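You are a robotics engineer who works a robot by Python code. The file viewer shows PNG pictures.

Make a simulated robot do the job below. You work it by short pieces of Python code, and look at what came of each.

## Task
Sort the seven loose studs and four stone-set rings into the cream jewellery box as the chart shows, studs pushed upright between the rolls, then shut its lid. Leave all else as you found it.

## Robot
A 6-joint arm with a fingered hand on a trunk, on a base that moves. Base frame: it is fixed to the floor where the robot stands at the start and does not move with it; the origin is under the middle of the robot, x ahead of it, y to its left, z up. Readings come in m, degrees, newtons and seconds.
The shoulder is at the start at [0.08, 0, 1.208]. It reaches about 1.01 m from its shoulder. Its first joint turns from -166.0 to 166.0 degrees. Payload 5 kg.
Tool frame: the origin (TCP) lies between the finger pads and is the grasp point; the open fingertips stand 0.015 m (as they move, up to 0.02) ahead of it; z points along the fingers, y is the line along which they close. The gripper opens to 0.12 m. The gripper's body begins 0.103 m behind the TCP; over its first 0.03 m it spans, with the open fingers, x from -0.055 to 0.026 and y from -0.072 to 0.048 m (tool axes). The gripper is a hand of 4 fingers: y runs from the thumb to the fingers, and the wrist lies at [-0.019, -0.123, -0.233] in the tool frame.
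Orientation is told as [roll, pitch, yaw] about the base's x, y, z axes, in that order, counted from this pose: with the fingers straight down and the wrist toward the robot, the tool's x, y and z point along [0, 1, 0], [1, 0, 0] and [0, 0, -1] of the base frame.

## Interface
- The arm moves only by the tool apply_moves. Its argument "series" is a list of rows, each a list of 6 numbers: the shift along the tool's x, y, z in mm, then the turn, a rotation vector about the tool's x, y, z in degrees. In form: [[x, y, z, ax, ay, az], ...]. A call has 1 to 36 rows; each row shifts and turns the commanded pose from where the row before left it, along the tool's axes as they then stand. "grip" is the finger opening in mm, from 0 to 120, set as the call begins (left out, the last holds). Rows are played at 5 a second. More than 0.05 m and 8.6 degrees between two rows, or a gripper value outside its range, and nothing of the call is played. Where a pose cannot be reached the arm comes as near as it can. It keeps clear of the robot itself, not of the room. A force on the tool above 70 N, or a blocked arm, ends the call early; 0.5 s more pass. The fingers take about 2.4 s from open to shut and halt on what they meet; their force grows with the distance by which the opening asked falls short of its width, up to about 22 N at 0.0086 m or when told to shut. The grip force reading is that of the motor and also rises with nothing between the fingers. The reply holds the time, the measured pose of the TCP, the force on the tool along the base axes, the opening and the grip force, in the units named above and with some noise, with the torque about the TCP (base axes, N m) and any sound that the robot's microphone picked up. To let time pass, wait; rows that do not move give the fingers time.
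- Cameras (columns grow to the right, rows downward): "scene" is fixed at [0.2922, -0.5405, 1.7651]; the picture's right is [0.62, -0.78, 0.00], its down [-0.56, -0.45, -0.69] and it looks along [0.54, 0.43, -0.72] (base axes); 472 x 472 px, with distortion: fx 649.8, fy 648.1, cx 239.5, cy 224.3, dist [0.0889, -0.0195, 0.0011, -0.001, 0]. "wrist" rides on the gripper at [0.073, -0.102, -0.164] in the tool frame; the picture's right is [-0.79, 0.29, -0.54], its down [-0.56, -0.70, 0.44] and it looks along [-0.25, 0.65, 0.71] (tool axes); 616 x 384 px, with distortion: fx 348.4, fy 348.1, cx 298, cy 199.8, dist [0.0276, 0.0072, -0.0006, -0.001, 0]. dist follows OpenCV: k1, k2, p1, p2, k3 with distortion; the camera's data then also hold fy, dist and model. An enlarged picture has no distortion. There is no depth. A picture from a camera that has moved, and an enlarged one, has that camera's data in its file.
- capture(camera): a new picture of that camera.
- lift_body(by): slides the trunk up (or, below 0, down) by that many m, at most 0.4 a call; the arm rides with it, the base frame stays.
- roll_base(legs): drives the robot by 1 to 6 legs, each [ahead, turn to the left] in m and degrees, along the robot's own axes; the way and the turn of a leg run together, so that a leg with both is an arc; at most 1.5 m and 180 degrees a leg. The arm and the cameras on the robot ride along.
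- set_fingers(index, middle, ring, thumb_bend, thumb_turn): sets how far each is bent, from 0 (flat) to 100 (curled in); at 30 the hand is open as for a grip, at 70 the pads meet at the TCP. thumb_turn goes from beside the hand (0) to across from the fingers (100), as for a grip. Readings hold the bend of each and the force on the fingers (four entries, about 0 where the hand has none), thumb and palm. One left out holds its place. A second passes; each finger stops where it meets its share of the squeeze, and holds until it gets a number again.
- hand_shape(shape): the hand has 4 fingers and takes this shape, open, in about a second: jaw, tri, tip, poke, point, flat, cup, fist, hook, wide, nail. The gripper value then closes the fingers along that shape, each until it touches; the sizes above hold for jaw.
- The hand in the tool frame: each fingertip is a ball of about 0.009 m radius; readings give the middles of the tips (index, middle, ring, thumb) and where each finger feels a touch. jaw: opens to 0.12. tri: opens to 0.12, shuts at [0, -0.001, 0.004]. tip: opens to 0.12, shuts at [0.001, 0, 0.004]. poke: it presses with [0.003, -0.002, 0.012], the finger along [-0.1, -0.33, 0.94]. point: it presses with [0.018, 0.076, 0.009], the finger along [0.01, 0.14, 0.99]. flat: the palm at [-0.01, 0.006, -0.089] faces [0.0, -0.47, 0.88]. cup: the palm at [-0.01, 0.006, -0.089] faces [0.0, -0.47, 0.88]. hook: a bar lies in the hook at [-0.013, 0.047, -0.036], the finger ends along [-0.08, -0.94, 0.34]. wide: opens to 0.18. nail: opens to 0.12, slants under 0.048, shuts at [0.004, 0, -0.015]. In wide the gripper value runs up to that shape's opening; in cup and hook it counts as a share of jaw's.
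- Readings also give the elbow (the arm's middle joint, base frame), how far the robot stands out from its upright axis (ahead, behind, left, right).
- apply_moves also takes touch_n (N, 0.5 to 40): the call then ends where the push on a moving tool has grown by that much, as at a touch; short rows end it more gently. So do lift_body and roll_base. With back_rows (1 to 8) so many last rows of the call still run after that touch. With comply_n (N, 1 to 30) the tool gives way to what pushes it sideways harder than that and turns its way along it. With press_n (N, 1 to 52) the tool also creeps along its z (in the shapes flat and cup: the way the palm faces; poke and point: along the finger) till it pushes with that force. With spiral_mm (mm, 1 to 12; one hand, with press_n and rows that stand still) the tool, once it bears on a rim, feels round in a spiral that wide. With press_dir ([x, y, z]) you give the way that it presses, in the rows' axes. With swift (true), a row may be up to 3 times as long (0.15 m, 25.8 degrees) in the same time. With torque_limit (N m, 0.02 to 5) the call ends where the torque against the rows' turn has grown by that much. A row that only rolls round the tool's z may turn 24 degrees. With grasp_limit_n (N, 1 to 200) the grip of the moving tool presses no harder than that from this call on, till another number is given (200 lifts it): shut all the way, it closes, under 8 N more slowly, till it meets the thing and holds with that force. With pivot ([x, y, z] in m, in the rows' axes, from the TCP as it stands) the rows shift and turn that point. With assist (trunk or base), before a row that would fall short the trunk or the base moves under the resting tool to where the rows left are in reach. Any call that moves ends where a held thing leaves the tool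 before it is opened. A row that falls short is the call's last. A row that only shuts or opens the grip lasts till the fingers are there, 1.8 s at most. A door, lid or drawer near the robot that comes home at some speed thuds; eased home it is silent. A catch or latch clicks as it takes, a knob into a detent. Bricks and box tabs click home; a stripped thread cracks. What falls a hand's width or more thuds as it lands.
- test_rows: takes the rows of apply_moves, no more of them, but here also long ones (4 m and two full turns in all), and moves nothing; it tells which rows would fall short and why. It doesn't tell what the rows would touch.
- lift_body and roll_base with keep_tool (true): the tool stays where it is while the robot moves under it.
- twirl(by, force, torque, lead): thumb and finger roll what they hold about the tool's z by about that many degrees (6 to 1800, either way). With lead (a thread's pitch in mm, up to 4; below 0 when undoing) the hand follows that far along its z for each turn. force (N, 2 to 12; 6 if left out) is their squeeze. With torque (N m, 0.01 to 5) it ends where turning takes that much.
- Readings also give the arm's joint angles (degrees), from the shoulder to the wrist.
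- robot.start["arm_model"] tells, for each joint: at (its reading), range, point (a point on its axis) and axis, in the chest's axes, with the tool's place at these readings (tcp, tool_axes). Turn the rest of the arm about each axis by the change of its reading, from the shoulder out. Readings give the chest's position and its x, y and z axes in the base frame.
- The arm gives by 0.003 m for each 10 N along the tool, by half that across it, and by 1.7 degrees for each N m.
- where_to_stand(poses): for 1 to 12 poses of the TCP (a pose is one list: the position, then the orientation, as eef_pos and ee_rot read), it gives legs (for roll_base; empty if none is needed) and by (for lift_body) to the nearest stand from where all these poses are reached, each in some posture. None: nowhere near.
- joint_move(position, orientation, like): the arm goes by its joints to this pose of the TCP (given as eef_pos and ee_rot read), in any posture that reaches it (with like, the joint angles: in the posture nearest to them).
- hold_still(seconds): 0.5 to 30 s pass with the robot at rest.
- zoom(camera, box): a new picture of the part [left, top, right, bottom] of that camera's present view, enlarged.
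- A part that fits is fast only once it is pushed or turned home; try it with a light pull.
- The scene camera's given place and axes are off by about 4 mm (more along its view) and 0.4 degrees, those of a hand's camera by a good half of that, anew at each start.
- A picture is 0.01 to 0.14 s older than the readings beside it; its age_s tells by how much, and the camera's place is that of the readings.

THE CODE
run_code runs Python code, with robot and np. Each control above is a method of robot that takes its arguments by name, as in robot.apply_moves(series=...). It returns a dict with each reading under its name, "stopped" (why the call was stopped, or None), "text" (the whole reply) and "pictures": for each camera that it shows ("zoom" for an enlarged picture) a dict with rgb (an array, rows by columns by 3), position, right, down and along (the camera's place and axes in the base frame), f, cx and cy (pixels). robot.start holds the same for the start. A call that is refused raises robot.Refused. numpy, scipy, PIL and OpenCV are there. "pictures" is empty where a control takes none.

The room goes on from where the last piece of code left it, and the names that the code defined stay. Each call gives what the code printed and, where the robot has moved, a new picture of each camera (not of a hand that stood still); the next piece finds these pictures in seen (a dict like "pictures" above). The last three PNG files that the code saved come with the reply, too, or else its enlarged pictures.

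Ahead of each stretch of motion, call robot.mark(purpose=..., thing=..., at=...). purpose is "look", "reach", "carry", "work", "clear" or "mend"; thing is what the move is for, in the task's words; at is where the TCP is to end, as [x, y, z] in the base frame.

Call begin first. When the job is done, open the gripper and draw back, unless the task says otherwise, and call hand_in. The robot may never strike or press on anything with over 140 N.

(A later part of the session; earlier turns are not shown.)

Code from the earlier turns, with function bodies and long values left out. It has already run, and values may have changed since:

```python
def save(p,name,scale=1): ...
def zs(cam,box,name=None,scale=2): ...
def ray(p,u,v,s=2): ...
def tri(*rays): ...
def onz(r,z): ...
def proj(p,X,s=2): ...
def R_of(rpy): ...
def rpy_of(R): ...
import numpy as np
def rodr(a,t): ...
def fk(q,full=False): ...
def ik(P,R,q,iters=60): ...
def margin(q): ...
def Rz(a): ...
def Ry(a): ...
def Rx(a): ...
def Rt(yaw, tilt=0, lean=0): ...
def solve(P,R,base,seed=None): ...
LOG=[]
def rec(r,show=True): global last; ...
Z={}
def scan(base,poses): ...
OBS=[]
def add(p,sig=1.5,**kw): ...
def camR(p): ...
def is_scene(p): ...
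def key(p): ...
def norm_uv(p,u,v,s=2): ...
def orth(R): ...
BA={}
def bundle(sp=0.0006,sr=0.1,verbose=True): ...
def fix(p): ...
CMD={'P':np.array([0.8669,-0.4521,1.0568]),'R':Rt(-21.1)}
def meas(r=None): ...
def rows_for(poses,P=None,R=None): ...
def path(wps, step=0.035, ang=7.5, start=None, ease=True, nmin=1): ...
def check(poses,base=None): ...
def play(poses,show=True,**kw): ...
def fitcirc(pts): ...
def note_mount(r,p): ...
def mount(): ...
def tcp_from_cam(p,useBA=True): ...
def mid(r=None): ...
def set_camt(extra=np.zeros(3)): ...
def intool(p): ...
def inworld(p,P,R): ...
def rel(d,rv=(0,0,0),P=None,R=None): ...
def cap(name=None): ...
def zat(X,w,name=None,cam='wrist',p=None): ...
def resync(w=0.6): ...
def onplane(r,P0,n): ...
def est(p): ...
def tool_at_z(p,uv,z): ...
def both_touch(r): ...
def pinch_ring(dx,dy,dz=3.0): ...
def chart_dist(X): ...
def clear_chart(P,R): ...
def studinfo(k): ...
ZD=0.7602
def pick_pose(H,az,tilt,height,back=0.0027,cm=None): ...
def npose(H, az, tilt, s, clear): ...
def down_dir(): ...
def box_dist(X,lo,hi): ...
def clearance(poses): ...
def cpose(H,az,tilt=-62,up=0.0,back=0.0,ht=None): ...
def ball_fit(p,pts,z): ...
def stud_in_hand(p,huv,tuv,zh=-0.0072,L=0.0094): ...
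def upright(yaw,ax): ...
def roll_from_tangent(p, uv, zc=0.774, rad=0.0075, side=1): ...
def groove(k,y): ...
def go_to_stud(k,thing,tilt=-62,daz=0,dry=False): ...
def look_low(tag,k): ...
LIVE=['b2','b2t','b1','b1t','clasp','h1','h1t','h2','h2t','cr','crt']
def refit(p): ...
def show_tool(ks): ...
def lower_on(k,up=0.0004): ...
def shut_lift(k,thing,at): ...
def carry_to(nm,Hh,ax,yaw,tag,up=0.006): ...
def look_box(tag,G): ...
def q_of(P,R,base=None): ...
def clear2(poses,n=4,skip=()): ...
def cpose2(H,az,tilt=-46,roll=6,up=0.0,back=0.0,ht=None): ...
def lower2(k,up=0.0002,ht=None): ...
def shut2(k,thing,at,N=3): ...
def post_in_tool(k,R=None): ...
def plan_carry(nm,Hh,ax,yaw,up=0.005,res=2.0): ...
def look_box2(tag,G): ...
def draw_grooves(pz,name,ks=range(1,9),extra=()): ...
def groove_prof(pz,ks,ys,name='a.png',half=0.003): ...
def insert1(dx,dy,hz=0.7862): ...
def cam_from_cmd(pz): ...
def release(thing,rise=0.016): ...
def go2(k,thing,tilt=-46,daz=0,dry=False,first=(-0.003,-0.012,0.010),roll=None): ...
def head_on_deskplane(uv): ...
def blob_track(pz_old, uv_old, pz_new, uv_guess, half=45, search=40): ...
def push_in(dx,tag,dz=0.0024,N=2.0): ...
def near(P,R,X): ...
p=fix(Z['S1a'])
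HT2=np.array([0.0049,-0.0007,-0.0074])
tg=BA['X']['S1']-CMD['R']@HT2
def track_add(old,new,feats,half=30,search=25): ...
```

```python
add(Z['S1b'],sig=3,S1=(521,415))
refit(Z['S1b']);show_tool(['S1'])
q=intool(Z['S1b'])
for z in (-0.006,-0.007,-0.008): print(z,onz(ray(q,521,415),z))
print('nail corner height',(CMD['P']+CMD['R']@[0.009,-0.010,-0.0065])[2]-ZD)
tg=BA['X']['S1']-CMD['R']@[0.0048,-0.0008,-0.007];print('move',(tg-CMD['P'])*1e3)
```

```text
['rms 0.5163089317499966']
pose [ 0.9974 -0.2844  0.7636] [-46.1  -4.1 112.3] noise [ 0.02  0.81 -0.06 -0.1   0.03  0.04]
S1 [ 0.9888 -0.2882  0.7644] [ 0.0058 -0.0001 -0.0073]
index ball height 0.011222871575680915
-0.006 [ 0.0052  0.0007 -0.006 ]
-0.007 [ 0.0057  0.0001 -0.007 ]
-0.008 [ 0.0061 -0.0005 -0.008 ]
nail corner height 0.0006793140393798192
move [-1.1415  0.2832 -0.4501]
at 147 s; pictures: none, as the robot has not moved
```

```python
P,R=CMD['P'].copy(),CMD['R'].copy();d=np.array([-0.001,0.0004,-0.0006])
r=play([(P+d*0.7,R),(P+d,R),(P+d,R)]);cap()
Z['S1b2']=zs('wrist',[255,230,345,290],'a.png');Z['S1b2_3']=zs('wrist',[230,0,440,130])
track_add('S1a_3','S1b2_3',['b1','B2','clasp'],half=36);track_add('S1a_3','S1b2_3',['b1t'],half=15)
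```

```text
t 147.6 rows 3 stop None pos [0.9949, -0.2839, 0.7624] err mm [-1.5  0.1 -0.6] deg [-0.1   0.02  0.14] F [0.9, 0.0, 2.0] open 0.0112 ff [0.5, 0.1, 0.0, 0.0, 1.4, 0.0] chest z 1.3117
  tips [0.0046, 0.0154, -0.0142] [0.0018, -0.0164, -0.0166] {'touch': [[0.0089, 0.009, -0.0057], None, None, [0.0091, -0.0098, -0.0067]], "joints allow a turn about the tool's z of": [120.0, -30.0], 'stops so far': 1}
S1b2_3 {'b1': (579, 656, 0.98), 'B2': (652, 388, 0.99), 'clasp': (742, 708, 0.96)}
S1b2_3 {'b1t': (548, 592, 0.89)}
at 148 s; pictures: scene, wrist, a.png
```

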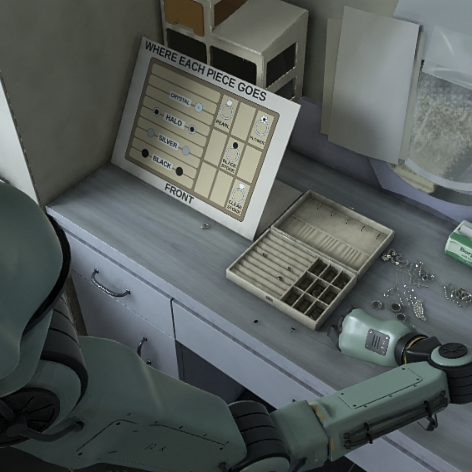

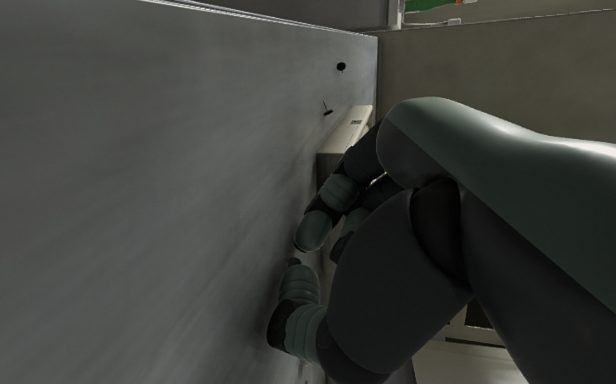

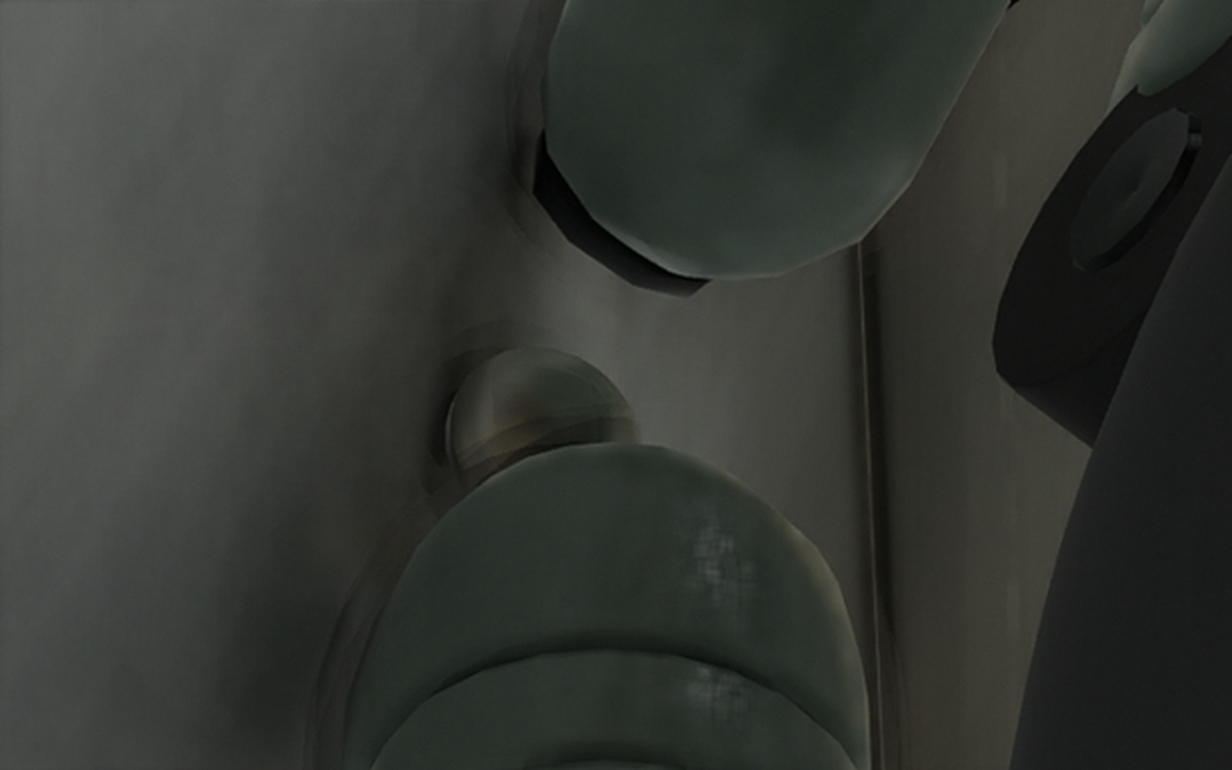

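```python
add(Z['S1b2'],sig=3,S1=(542,439))
refit(Z['S1b2']);show_tool(['S1'])
h=CMD['R'].T@(BA['X']['S1']-CMD['P'])
ax=post_in_tool('S1');print(ax)
if -0.0082<h[2]<-0.0063 and abs(h[1]+0.0006)<0.0007:
    r=shut2('S1','silver stud',[round(groove(3,-0.0327),4),-0.0327,0.776])
```

```text
['rms 0.5148976441244096']
pose [ 0.9968 -0.2837  0.7624] [-46.   -4.1 112.4] noise [ 0.23 -0.85 -0.19  0.07  0.02  0.01]
S1 [ 0.9889 -0.2881  0.7644] [ 0.0047 -0.0009 -0.0079]
index ball height 0.010073190718913105
[-0.3632 -0.007   0.9317]
t 149.1 rows 6 stop None pos [0.9949, -0.2823, 0.764] err mm [-1.9  1.4  1.6] deg [-0.01  0.03 -0.02] F [-1.4, 1.3, 4.4] open 0.0014 ff [7.0, 0.0, 0.1, 0.0, 2.6, 0.1] chest z 1.3117
  tips [0.005, 0.01, -0.0138] [0.0034, -0.0114, -0.0174] {'mean force': [-0.05, 1.46, 4.2], 'touch': [[0.0074, 0.0042, -0.0065], None, None, [0.0049, -0.005, -0.0068]], "joints allow a turn about the tool's z of": [120.0, -30.0], 'stops so far': 1}
t 150.3 rows 4 stop None pos [0.994, -0.2835, 0.7827] err mm [-2.8  0.2  0.3] deg [ 0.08  0.07 -0.02] F [-0.9, -0.6, -0.3] open 0.0006 ff [3.6, 0.0, 0.0, 0.0, 3.4, 0.0] chest z 1.3116
  tips [0.0045, 0.0091, -0.0133] [0.0034, -0.0114, -0.0174] {'touch': [[0.0038, 0.0029, -0.0059], None, None, [0.0043, -0.0048, -0.0073]], "joints allow a turn about the tool's z of": [120.0, -30.0], 'stops so far': 1}
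at 150 s; pictures: scene, wrist, a.png, b.png
```

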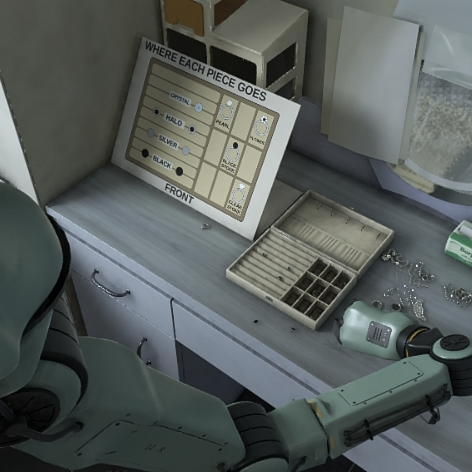

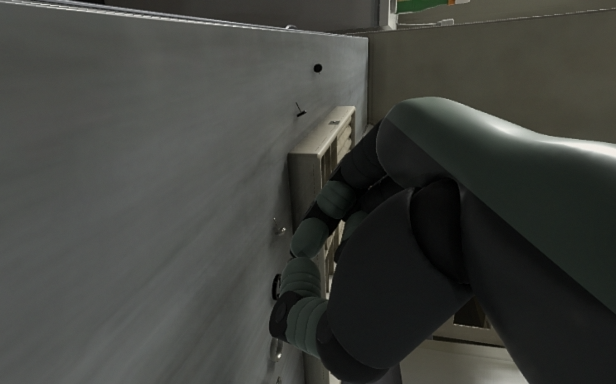

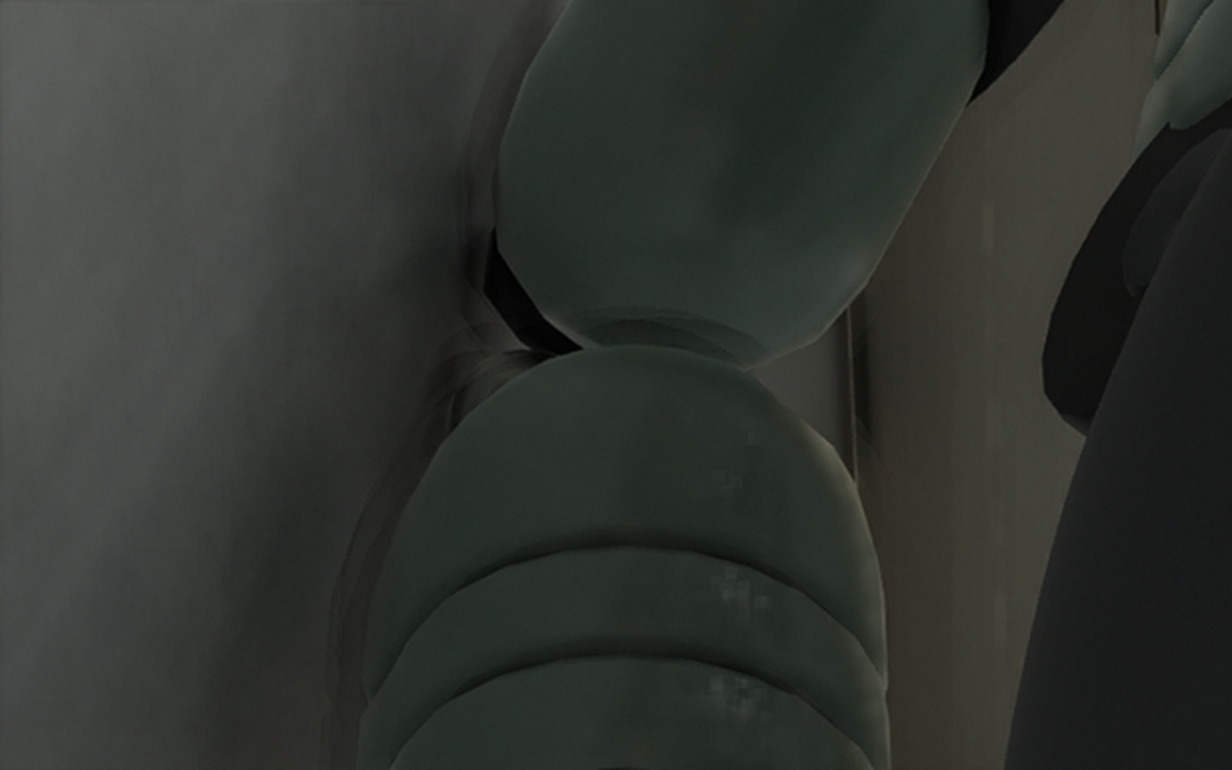

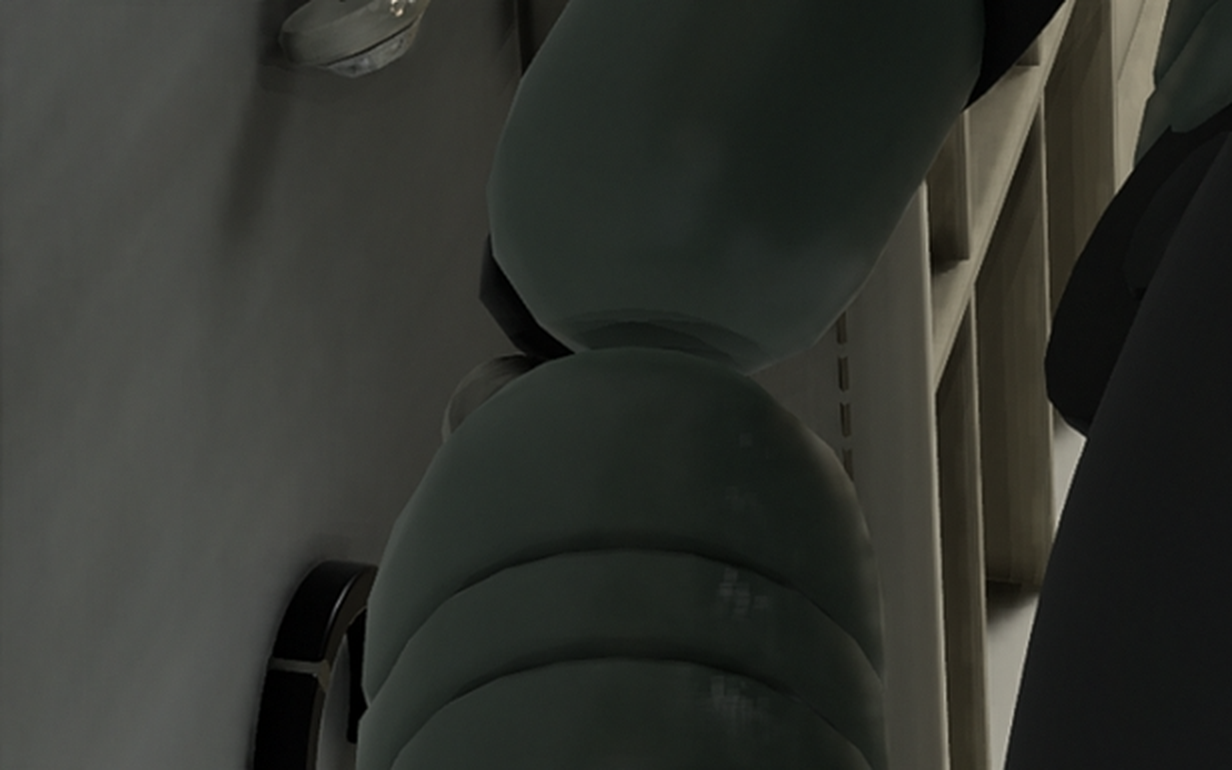

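```python
q=intool(Z['S1d']);Hh=onz(ray(q,539,445),-0.0072);print(Hh)
pp,G=plan_carry('g3L',Hh,ax,55)
THING='silver stud'
cl=clear2(pp,1)
if cl[0][1]>6:
    r=play(pp);cap()
    look_box2('S1e',G)
    Z['S1e_g']=zs('wrist',[130,230,360,384])
    draw_grooves(Z['S1e_g'],'b.png',extra=[BA['X'][k] for k in ('S3R','H5L','divfront','div2','FLtop_in')])
    print('cam',fix(Z['S1e'])['position'],'tcp from cam',tcp_from_cam(Z['S1e'])[0],CMD['P'])
```

```text
[ 0.0044 -0.0008 -0.0072]
g3L 55 13 ('margin 16, max step 11', array([-23.,  32.,  67.,  40., -88., -44.])) [('ib/left', 12.4), ('ib/rolls', 12.6), ('ib-idip/left', 13.5)] [19.3 -0.4 54.9] seated [('ib-idip/left', 5.7), ('ib/left', 6.8), ('tip/rolls', 7.1), ('idip/left', 7.7)]
t 153.4 rows 13 stop None pos [0.9945, -0.0329, 0.7851] err mm [-3.7 -0.1 -1.5] deg [-0.39  0.15 -0.03] F [0.9, -1.0, 0.4] open 0.0006 ff [3.4, 0.0, 0.0, 0.0, 3.3, 0.0] chest z 1.3117
  tips [0.0045, 0.0091, -0.0133] [0.0034, -0.0114, -0.0174] {'touch': [[0.0038, 0.0045, -0.0065], None, None, [0.0052, -0.0054, -0.0065]], "joints allow a turn about the tool's z of": [150.0, -40.0], 'stops so far': 1}
{'div1': (1157, 901), 'FLtop_in': (522, 381), 'BLtop_in': (1058, 307), 'clasp': (587, 964), 'S3R': (866, 780), 'H5L': (888, 448), 'hingeL': (1126, 394), 'chartcorner': (892, 307)} (385, 616, 3)
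scene: groove point [465.8258 510.0669] head [465.5323 398.9608] tip [466.9993 471.3832]
cam [ 0.924  -0.1073  0.9634] tcp from cam [ 0.9938 -0.0327  0.7854] [ 0.9982 -0.0328  0.7866]
at 153 s; pictures: scene, wrist, a.png, c.png, b.png
```

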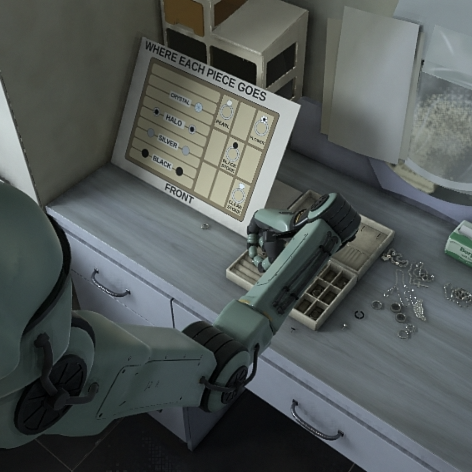

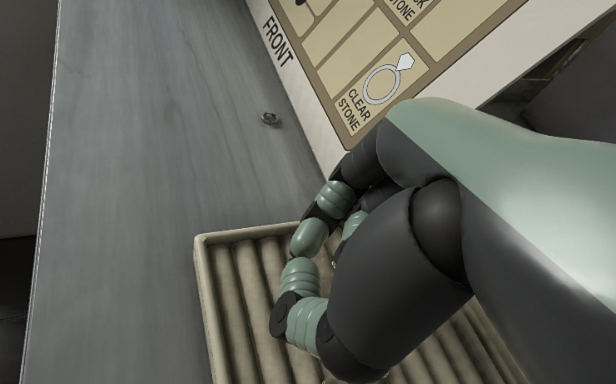

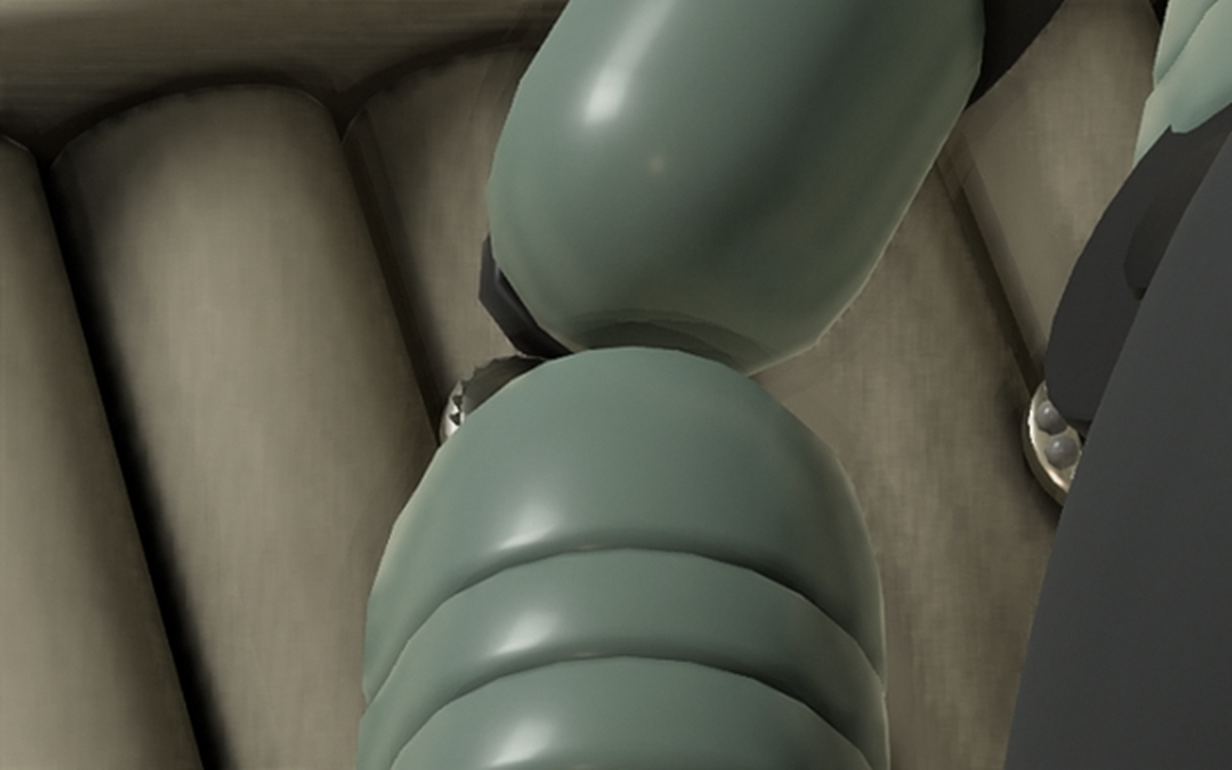

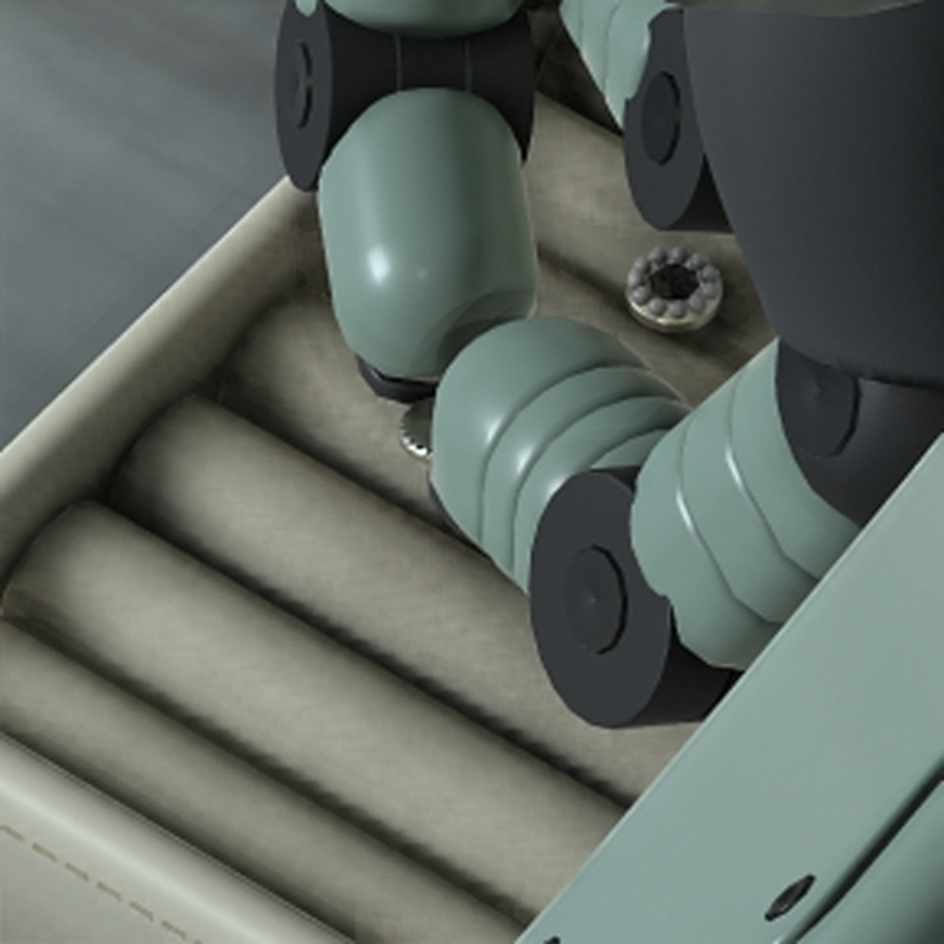

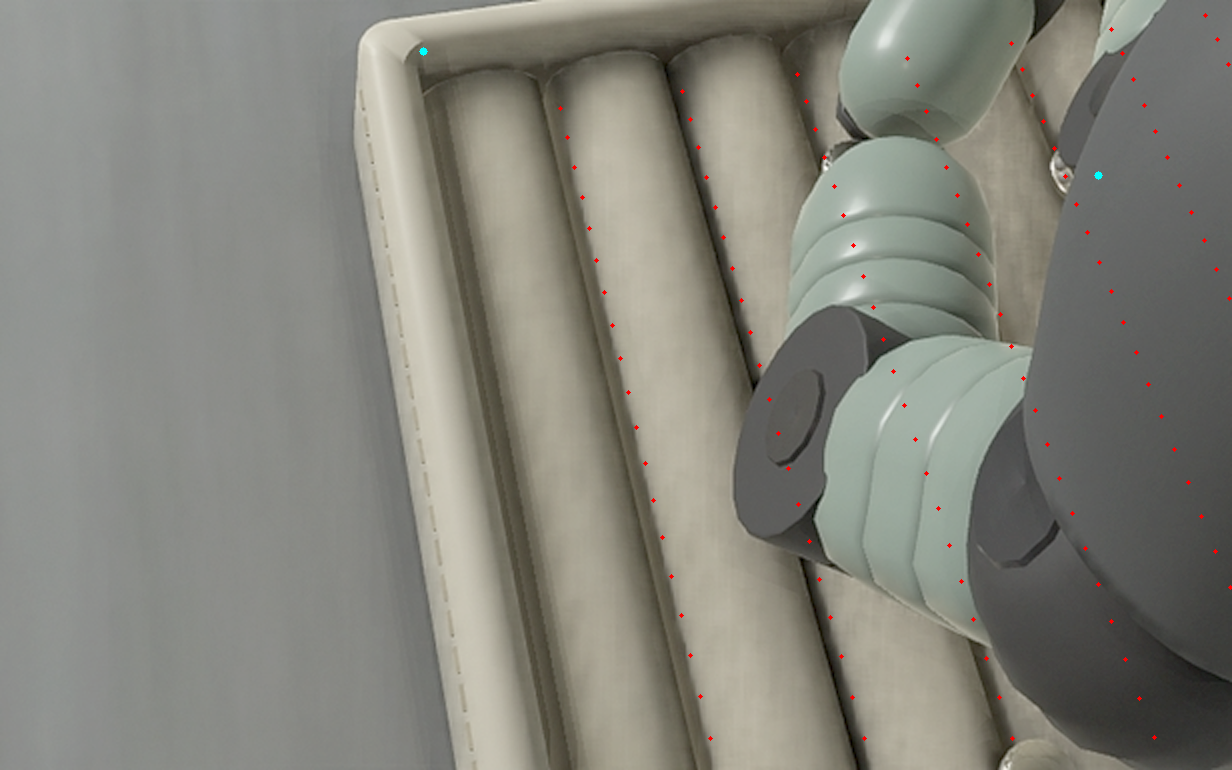

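```python
o=groove_prof(Z['S1e_g'],[1,2],np.arange(-0.034,-0.012,0.001),half=0.004)
o=groove_prof(Z['S1e'],[2,3,5],np.arange(-0.02,-0.01,0.001),half=0.004)
Z['S1e_h']=zs('wrist',[290,344,354,384],'a.png');print(proj(fix(Z['S1e_h']),BA['X']['S3R']),proj(fix(Z['S1e']),BA['X']['H5L']))
```

```text
1 expected edge 0.03 th 12 71 67 64 61 58 53 47 42 37 32 35 48 50 46 44 42 44 49 63 82 96 105 111 117 121 124 127 129 130 132 135 136 137 139 140 141 142 142 143 143 143
2 expected edge 0.18 th 17 76 71 66 61 57 53 50 47 41 36 33 31 20 10 13 18 21 26 36 52 70 86 96 102 107 111 114 117 119 121 123 125 127 129 130 131 132 132 132 132 132
x: -4.0 -3.8 -3.6 -3.4 -3.2 -3.0 -2.8 -2.6 -2.4 -2.2 -2.0 -1.8 -1.6 -1.4 -1.2 -1.0 -0.8 -0.6 -0.4 -0.2 -0.0 0.2 0.4 0.6 0.8 1.0 1.2 1.4 1.6 1.8 2.0 2.2 2.4 2.6 2.8 3.0 3.2 3.4 3.6 3.8 4.0
2 expected edge 0.18 th 17 78 73 68 65 61 59 57 55 53 50 45 39 27 0 0 3 9 19 31 44 60 75 87 94 99 104 108 111 112 115 118 121 124 127 129 130 131 131 132 133 133
3 expected edge 0.37 th 21 85 80 76 72 69 66 62 59 56 52 50 47 41 35 19 19 18 20 25 30 41 47 54 64 76 82 88 90 89 89 89 90 90 95 102 102 97 95 85 77 68
5 expected edge 0.88 th 28 76 79 79 78 77 77 76 73 67 66 64 63 60 57 55 51 44 40 36 34 31 37 48 50 55 60 66 73 84 85 87 88 89 90 91 92 90 88 88 88 86
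x: -4.0 -3.8 -3.6 -3.4 -3.2 -3.0 -2.8 -2.6 -2.4 -2.2 -2.0 -1.8 -1.6 -1.4 -1.2 -1.0 -0.8 -0.6 -0.4 -0.2 -0.0 0.2 0.4 0.6 0.8 1.0 1.2 1.4 1.6 1.8 2.0 2.2 2.4 2.6 2.8 3.0 3.2 3.4 3.6 3.8 4.0
[835.6911 830.7134] [1146.6684  442.8284]
at 153 s; pictures: a.png
```

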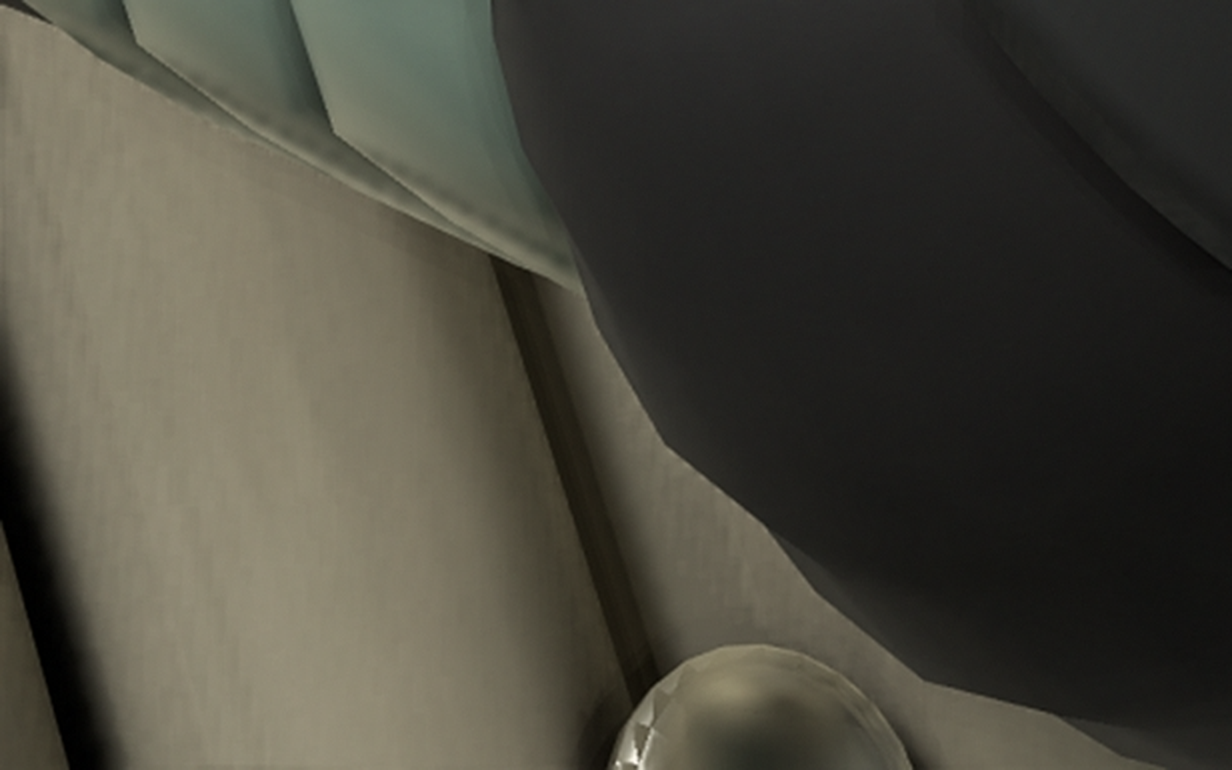

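```python
add(Z['S1e_h'],sig=8,S3R=(763,802));add(Z['S1e'],sig=6,H5L=(1110,440))
refit(Z['S1e'])
o=groove_prof(Z['S1e'],[2,3],np.arange(-0.02,-0.01,0.001),half=0.002)
hd=CMD['P']+CMD['R']@Hh;tp=hd+CMD['R']@ax*0.0094
print('head',hd,'tip',tp,'slit',groove(3,hd[1]),'scene head',proj(fix(Z['S1e_s']),hd))
```

```text
['rms 0.5159868760316102']
pose [ 0.995  -0.0336  0.786 ] [19.1 -0.  55. ] noise [ 1.18  0.16 -0.46 -0.02  0.08 -0.04]
2 expected edge 0.17 th 16 65 62 59 56 55 52 50 45 38 27 0 1 3 9 18 29 42 58 74 85 91
3 expected edge 0.36 th 20 73 70 66 63 59 57 54 52 49 43 39 22 20 18 20 22 30 34 41 48 62
x: -2.0 -1.8 -1.6 -1.4 -1.2 -1.0 -0.8 -0.6 -0.4 -0.2 0.0 0.2 0.4 0.6 0.8 1.0 1.2 1.4 1.6 1.8 2.0
head [ 0.993  -0.0332  0.7943] tip [ 0.9933 -0.0334  0.7849] slit 0.9965189831658777 scene head [450.5698 429.7942]
at 153 s; pictures: none, as the robot has not moved
```

```python
P,R=CMD['P'].copy(),CMD['R'].copy();dz=0.7858-hd[2]
robot.mark(purpose='work',thing=THING,at=[round(float(v),4) for v in P+[0.003,0,dz-0.002]])
r=play([(P+[0.003*f,0.0003*f,dz*g],R) for f,g in ((0.7,0.15),(1,0.45),(1,0.8),(1,1))]);cap()
Z['S1f']=zs('wrist',[255,230,345,290],'a.png');Z['S1f_s']=zat(G+[0,0,0.006],40,'b.png',cam='scene')
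Z['S1f_h']=zs('wrist',[290,344,354,384],'c.png');print(proj(fix(Z['S1f_h']),BA['X']['S3R']),proj(fix(Z['S1f']),BA['X']['H5L']))
print(proj(fix(Z['S1f_s']),CMD['P']+CMD['R']@Hh))
```

```text
t 154.6 rows 4 stop None pos [0.9995, -0.0318, 0.7766] err mm [ 1.5  1.5 -0.9] deg [ 0.11 -0.11 -0.23] F [0.3, 0.1, 0.4] open 0.0006 ff [3.3, 0.0, 0.0, 0.0, 3.4, 0.0] chest z 1.3116
  tips [0.0045, 0.0091, -0.0133] [0.0034, -0.0114, -0.0174] {'touch': [[0.0046, 0.0036, -0.0064], None, None, [0.0045, -0.0047, -0.0072]], "joints allow a turn about the tool's z of": [150.0, -30.0], 'stops so far': 1}
[748.1294 837.8258] [1098.9741  391.8057]
[467.1249 473.2717]
at 155 s; pictures: scene, wrist, a.png, b.png, c.png
```

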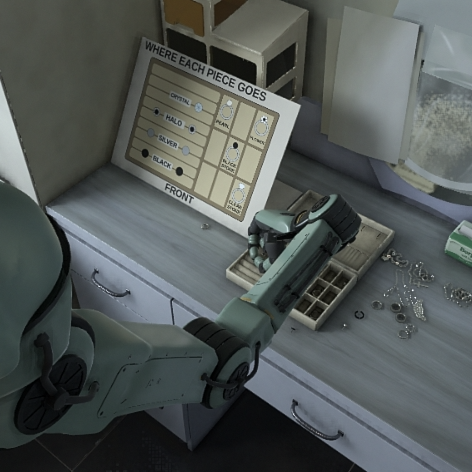

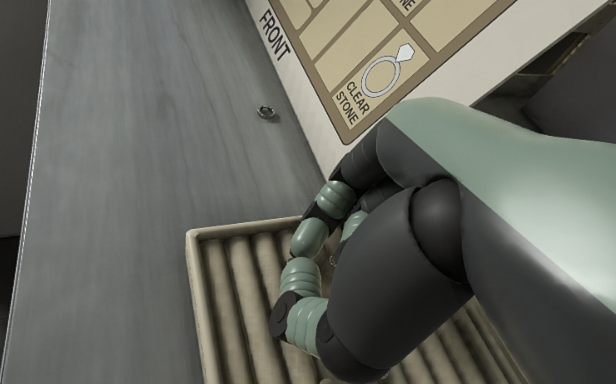

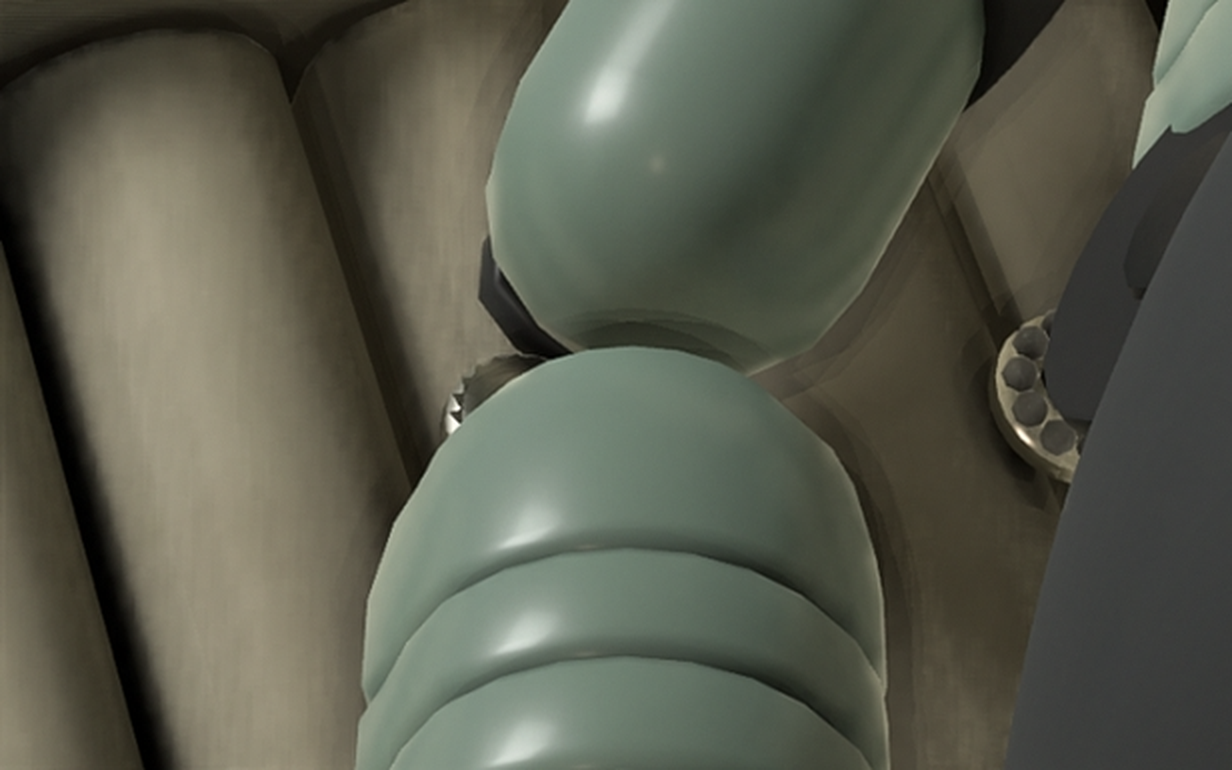

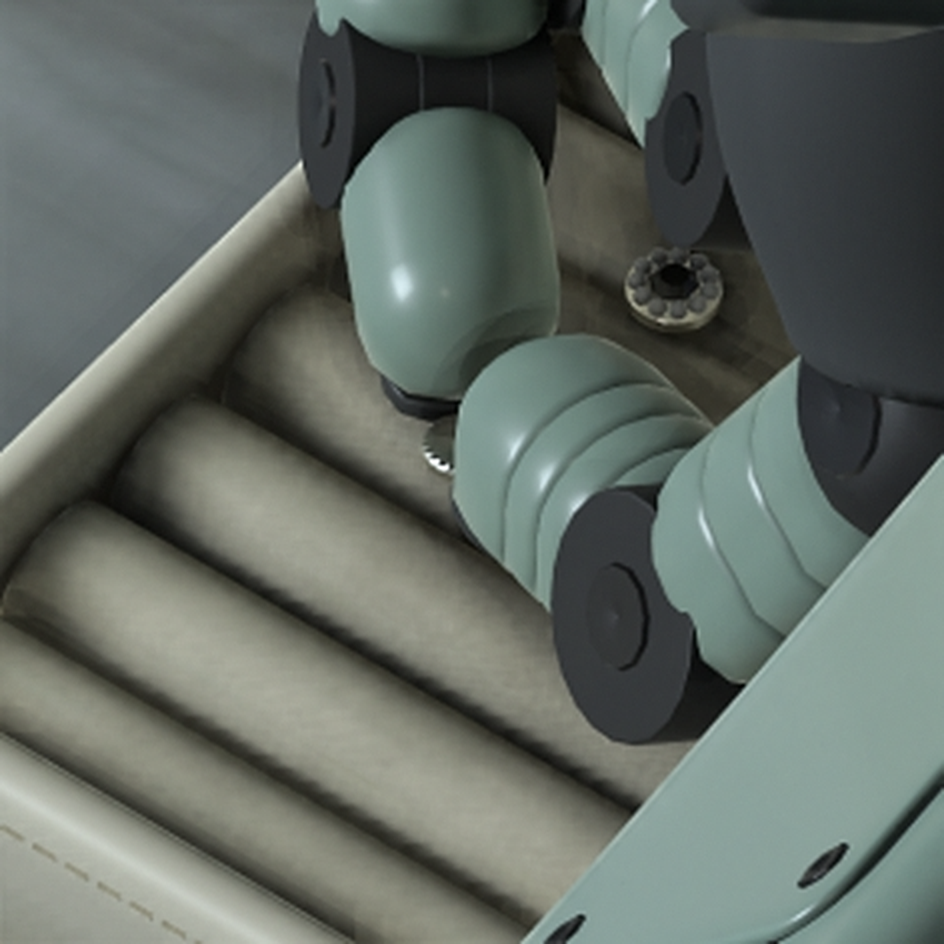

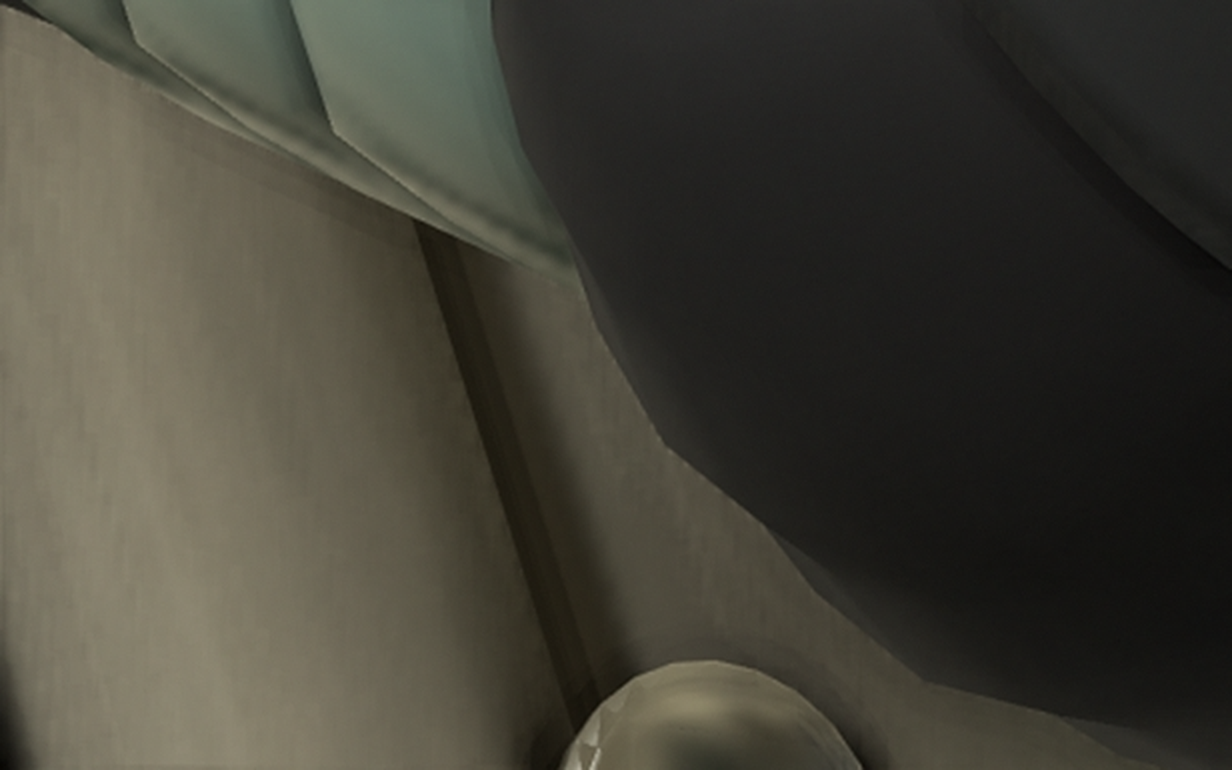

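```python
add(Z['S1f_h'],sig=8,S3R=(710,824));add(Z['S1f'],sig=5,H5L=(1081,394))
refit(Z['S1f'])
o=groove_prof(Z['S1f'],[2,3],np.arange(-0.02,-0.01,0.001),half=0.002)
hd=CMD['P']+CMD['R']@Hh;tp=hd+CMD['R']@ax*0.0094
print('head',hd,'tip',tp,'slit',groove(3,hd[1]),'scene head',proj(fix(Z['S1f_s']),hd))
print([ (l['clock'],l['joint angles']) for l in LOG[-2:]])
```

```text
['rms 0.5161748116386011']
pose [ 0.9996 -0.0328  0.7784] [19.1 -0.2 54.9] noise [ 0.55  0.   -0.34 -0.    0.04 -0.03]
2 expected edge 0.15 th 16 66 64 63 62 60 58 54 49 40 0 1 2 6 16 29 43 62 82 100 111 119
3 expected edge 0.34 th 20 71 68 66 64 61 58 56 52 51 49 48 27 26 25 27 28 31 34 37 42 54
x: -2.0 -1.8 -1.6 -1.4 -1.2 -1.0 -0.8 -0.6 -0.4 -0.2 0.0 0.2 0.4 0.6 0.8 1.0 1.2 1.4 1.6 1.8 2.0
head [ 0.9976 -0.0324  0.7867] tip [ 0.9979 -0.0327  0.7773] slit 0.996510578569359 scene head [475.6554 452.4311]
[(153.4, [-22.7, 31.5, 0.0, 67.3, 39.8, -88.2, -44.4]), (154.6, [-22.7, 32.1, 0.0, 65.0, 39.9, -86.7, -45.5])]
at 155 s; pictures: none, as the robot has not moved
```

```python
P,R=CMD['P'].copy(),CMD['R'].copy();dx=-0.0013
r=play([(P+[dx,0,-0.0003],R),(P+[dx,0,-0.0012],R),(P+[dx,0,-0.0018],R)]);cap()
Z['S1g']=zs('wrist',[255,230,345,290],'a.png');Z['S1g_s']=zat(G+[0,0,0.006],40,'b.png',cam='scene')
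q=cam_from_cmd(Z['S1g'])
Z['S1g_h']=zs('wrist',[290,344,354,384],'c.png');print(proj(fix(Z['S1g_h']),BA['X']['S3R']),proj(fix(Z['S1g']),BA['X']['H5L']))
print(proj(fix(Z['S1g_s']),CMD['P']+CMD['R']@Hh))
```

```text
t 155.4 rows 3 stop None pos [0.9972, -0.0322, 0.7761] err mm [-1.1  0.6 -0.5] deg [ 0.02  0.03 -0.06] F [0.0, -0.5, -0.3] open 0.0006 ff [3.4, 0.0, 0.1, 0.0, 3.3, 0.1] chest z 1.3116
  tips [0.0045, 0.0091, -0.0133] [0.0034, -0.0114, -0.0174] {'touch': [[0.0041, 0.0028, -0.0058], None, None, [0.0048, -0.0042, -0.007]], "joints allow a turn about the tool's z of": [150.0, -30.0], 'stops so far': 1}
[811.2783 789.736 ] [1132.8043  364.1423]
[466.0027 475.4191]
at 155 s; pictures: scene, wrist, a.png, b.png, c.png
```

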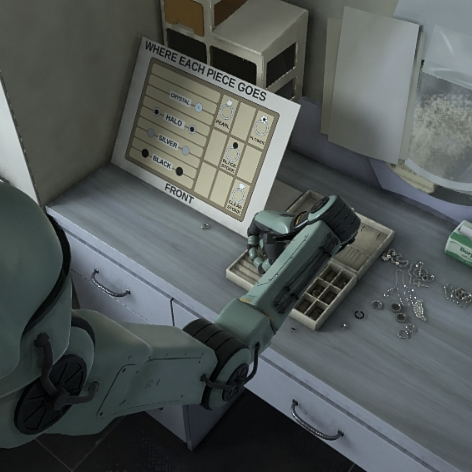

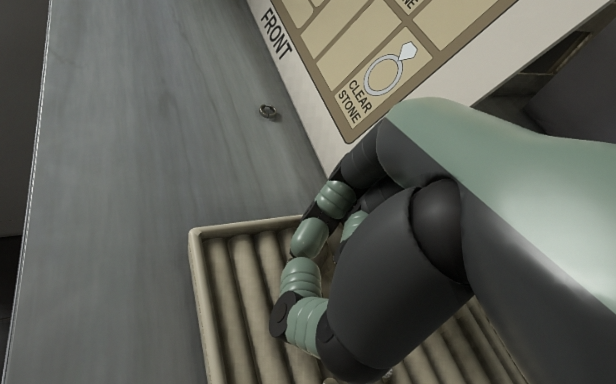

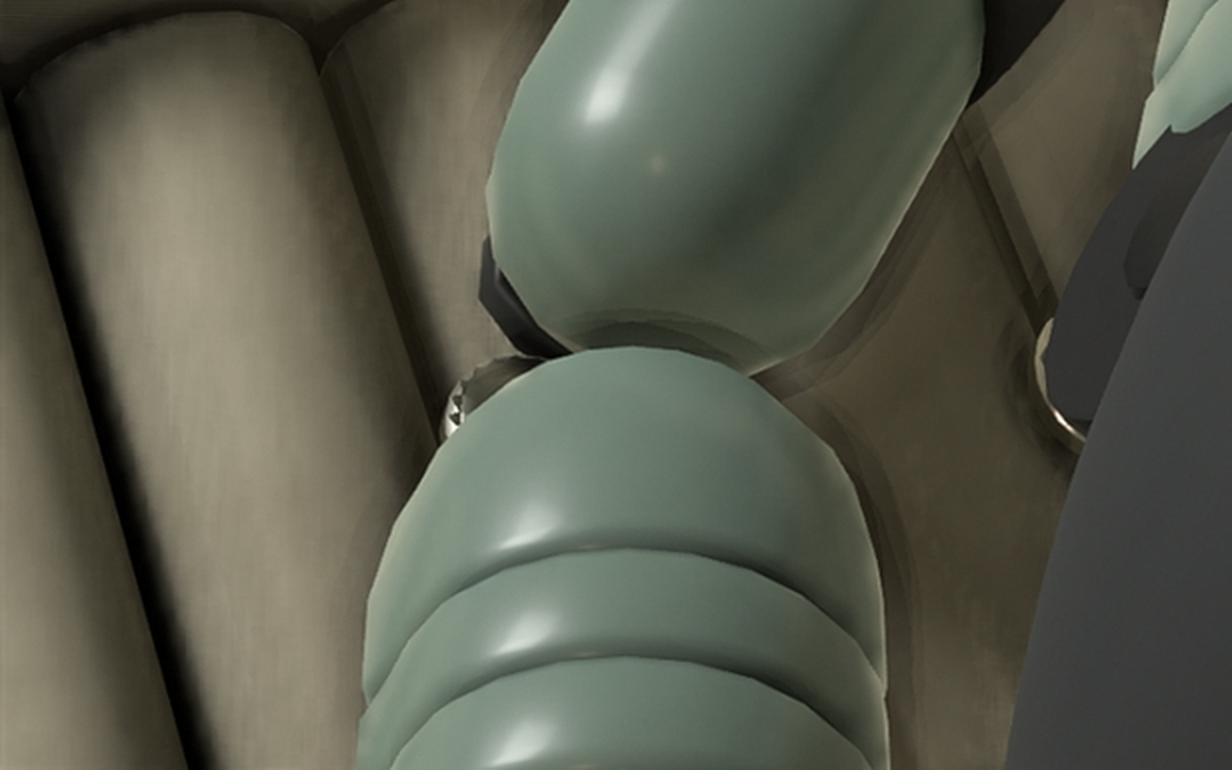

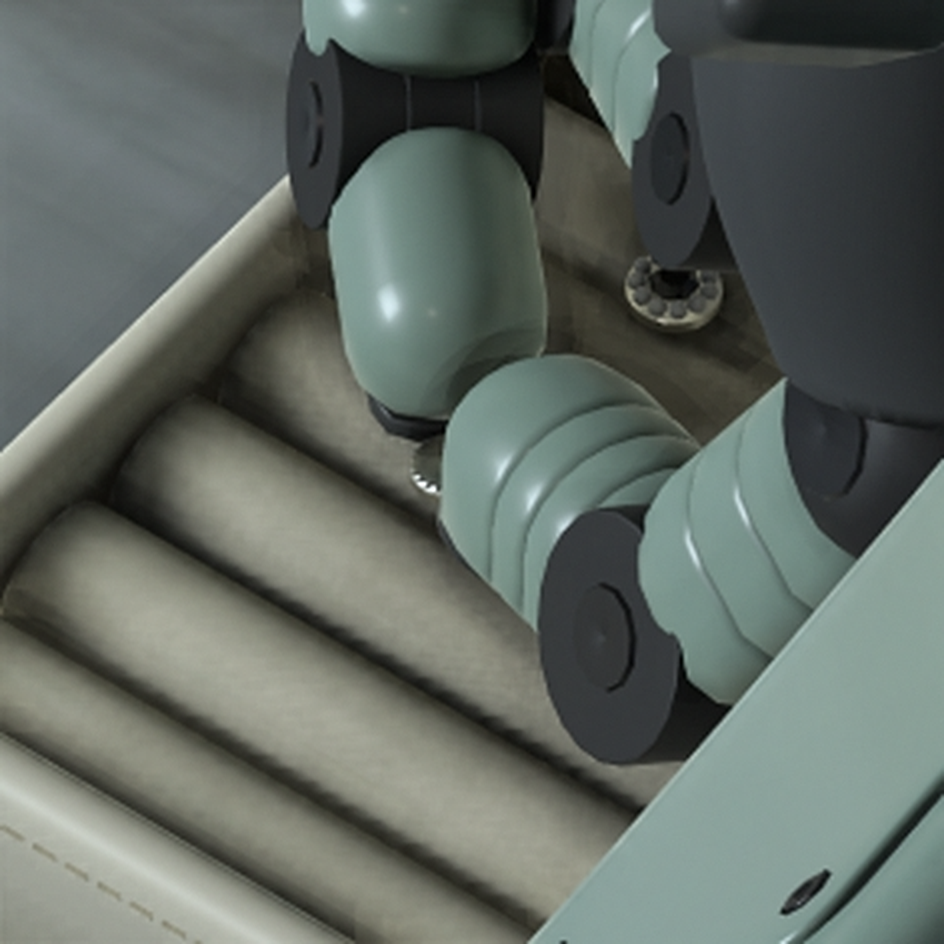

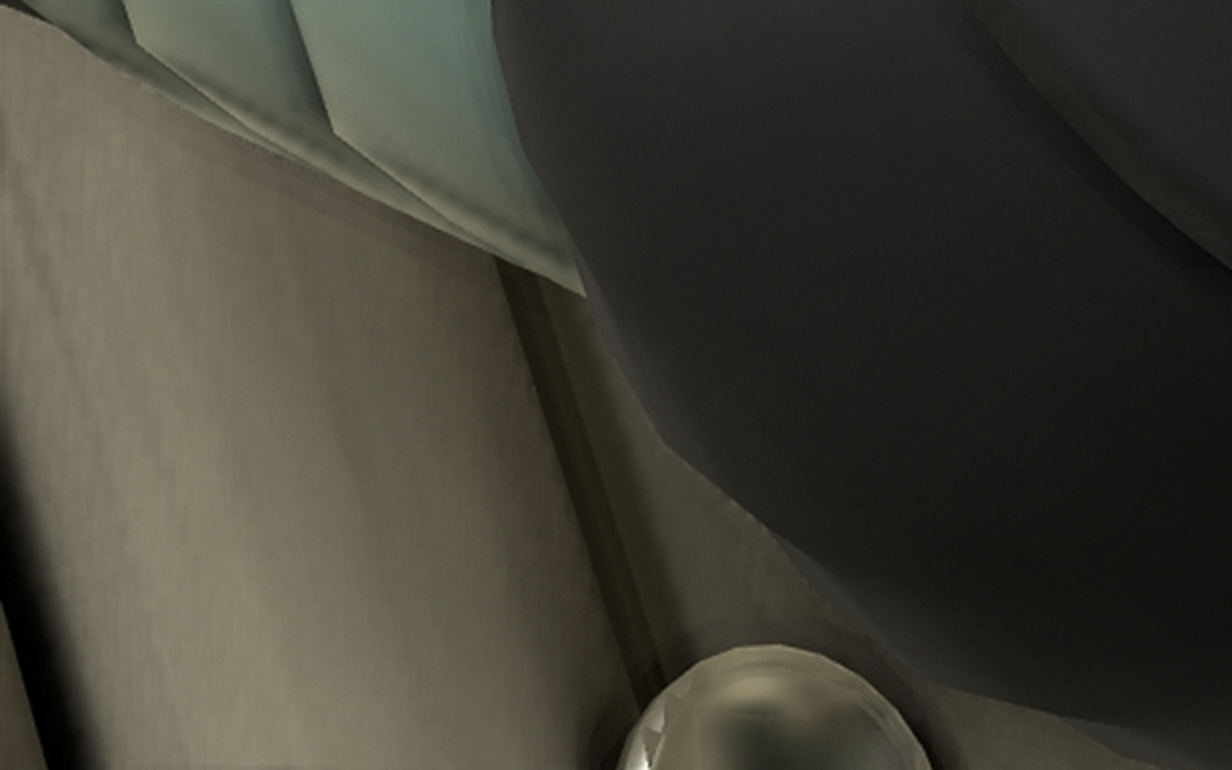

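```python
r=push_in(0.0,'S1h',dz=0.002)
Z['S1h_c']=Z['S1h']
P,R=CMD['P'].copy(),CMD['R'].copy()
print(P)
```

```text
t 156.5 rows 4 stop None pos [0.9986, -0.0332, 0.774] err mm [ 0.3 -0.4 -0.6] deg [ 0.11 -0.02 -0.06] F [-0.4, 0.6, 3.2] open 0.0011 ff [5.8, 0.1, 0.0, 0.1, 3.8, 0.1] chest z 1.3116
  tips [0.0045, 0.0091, -0.0133] [0.0034, -0.0114, -0.0174] {'touch': [[0.0029, 0.0029, -0.0072], None, None, [0.005, -0.0057, -0.0073]], "joints allow a turn about the tool's z of": [150.0, -30.0], 'stops so far': 1}
[ 0.9986 -0.0332  0.774 ]
at 156 s; pictures: scene, wrist, a.png, b.png
```

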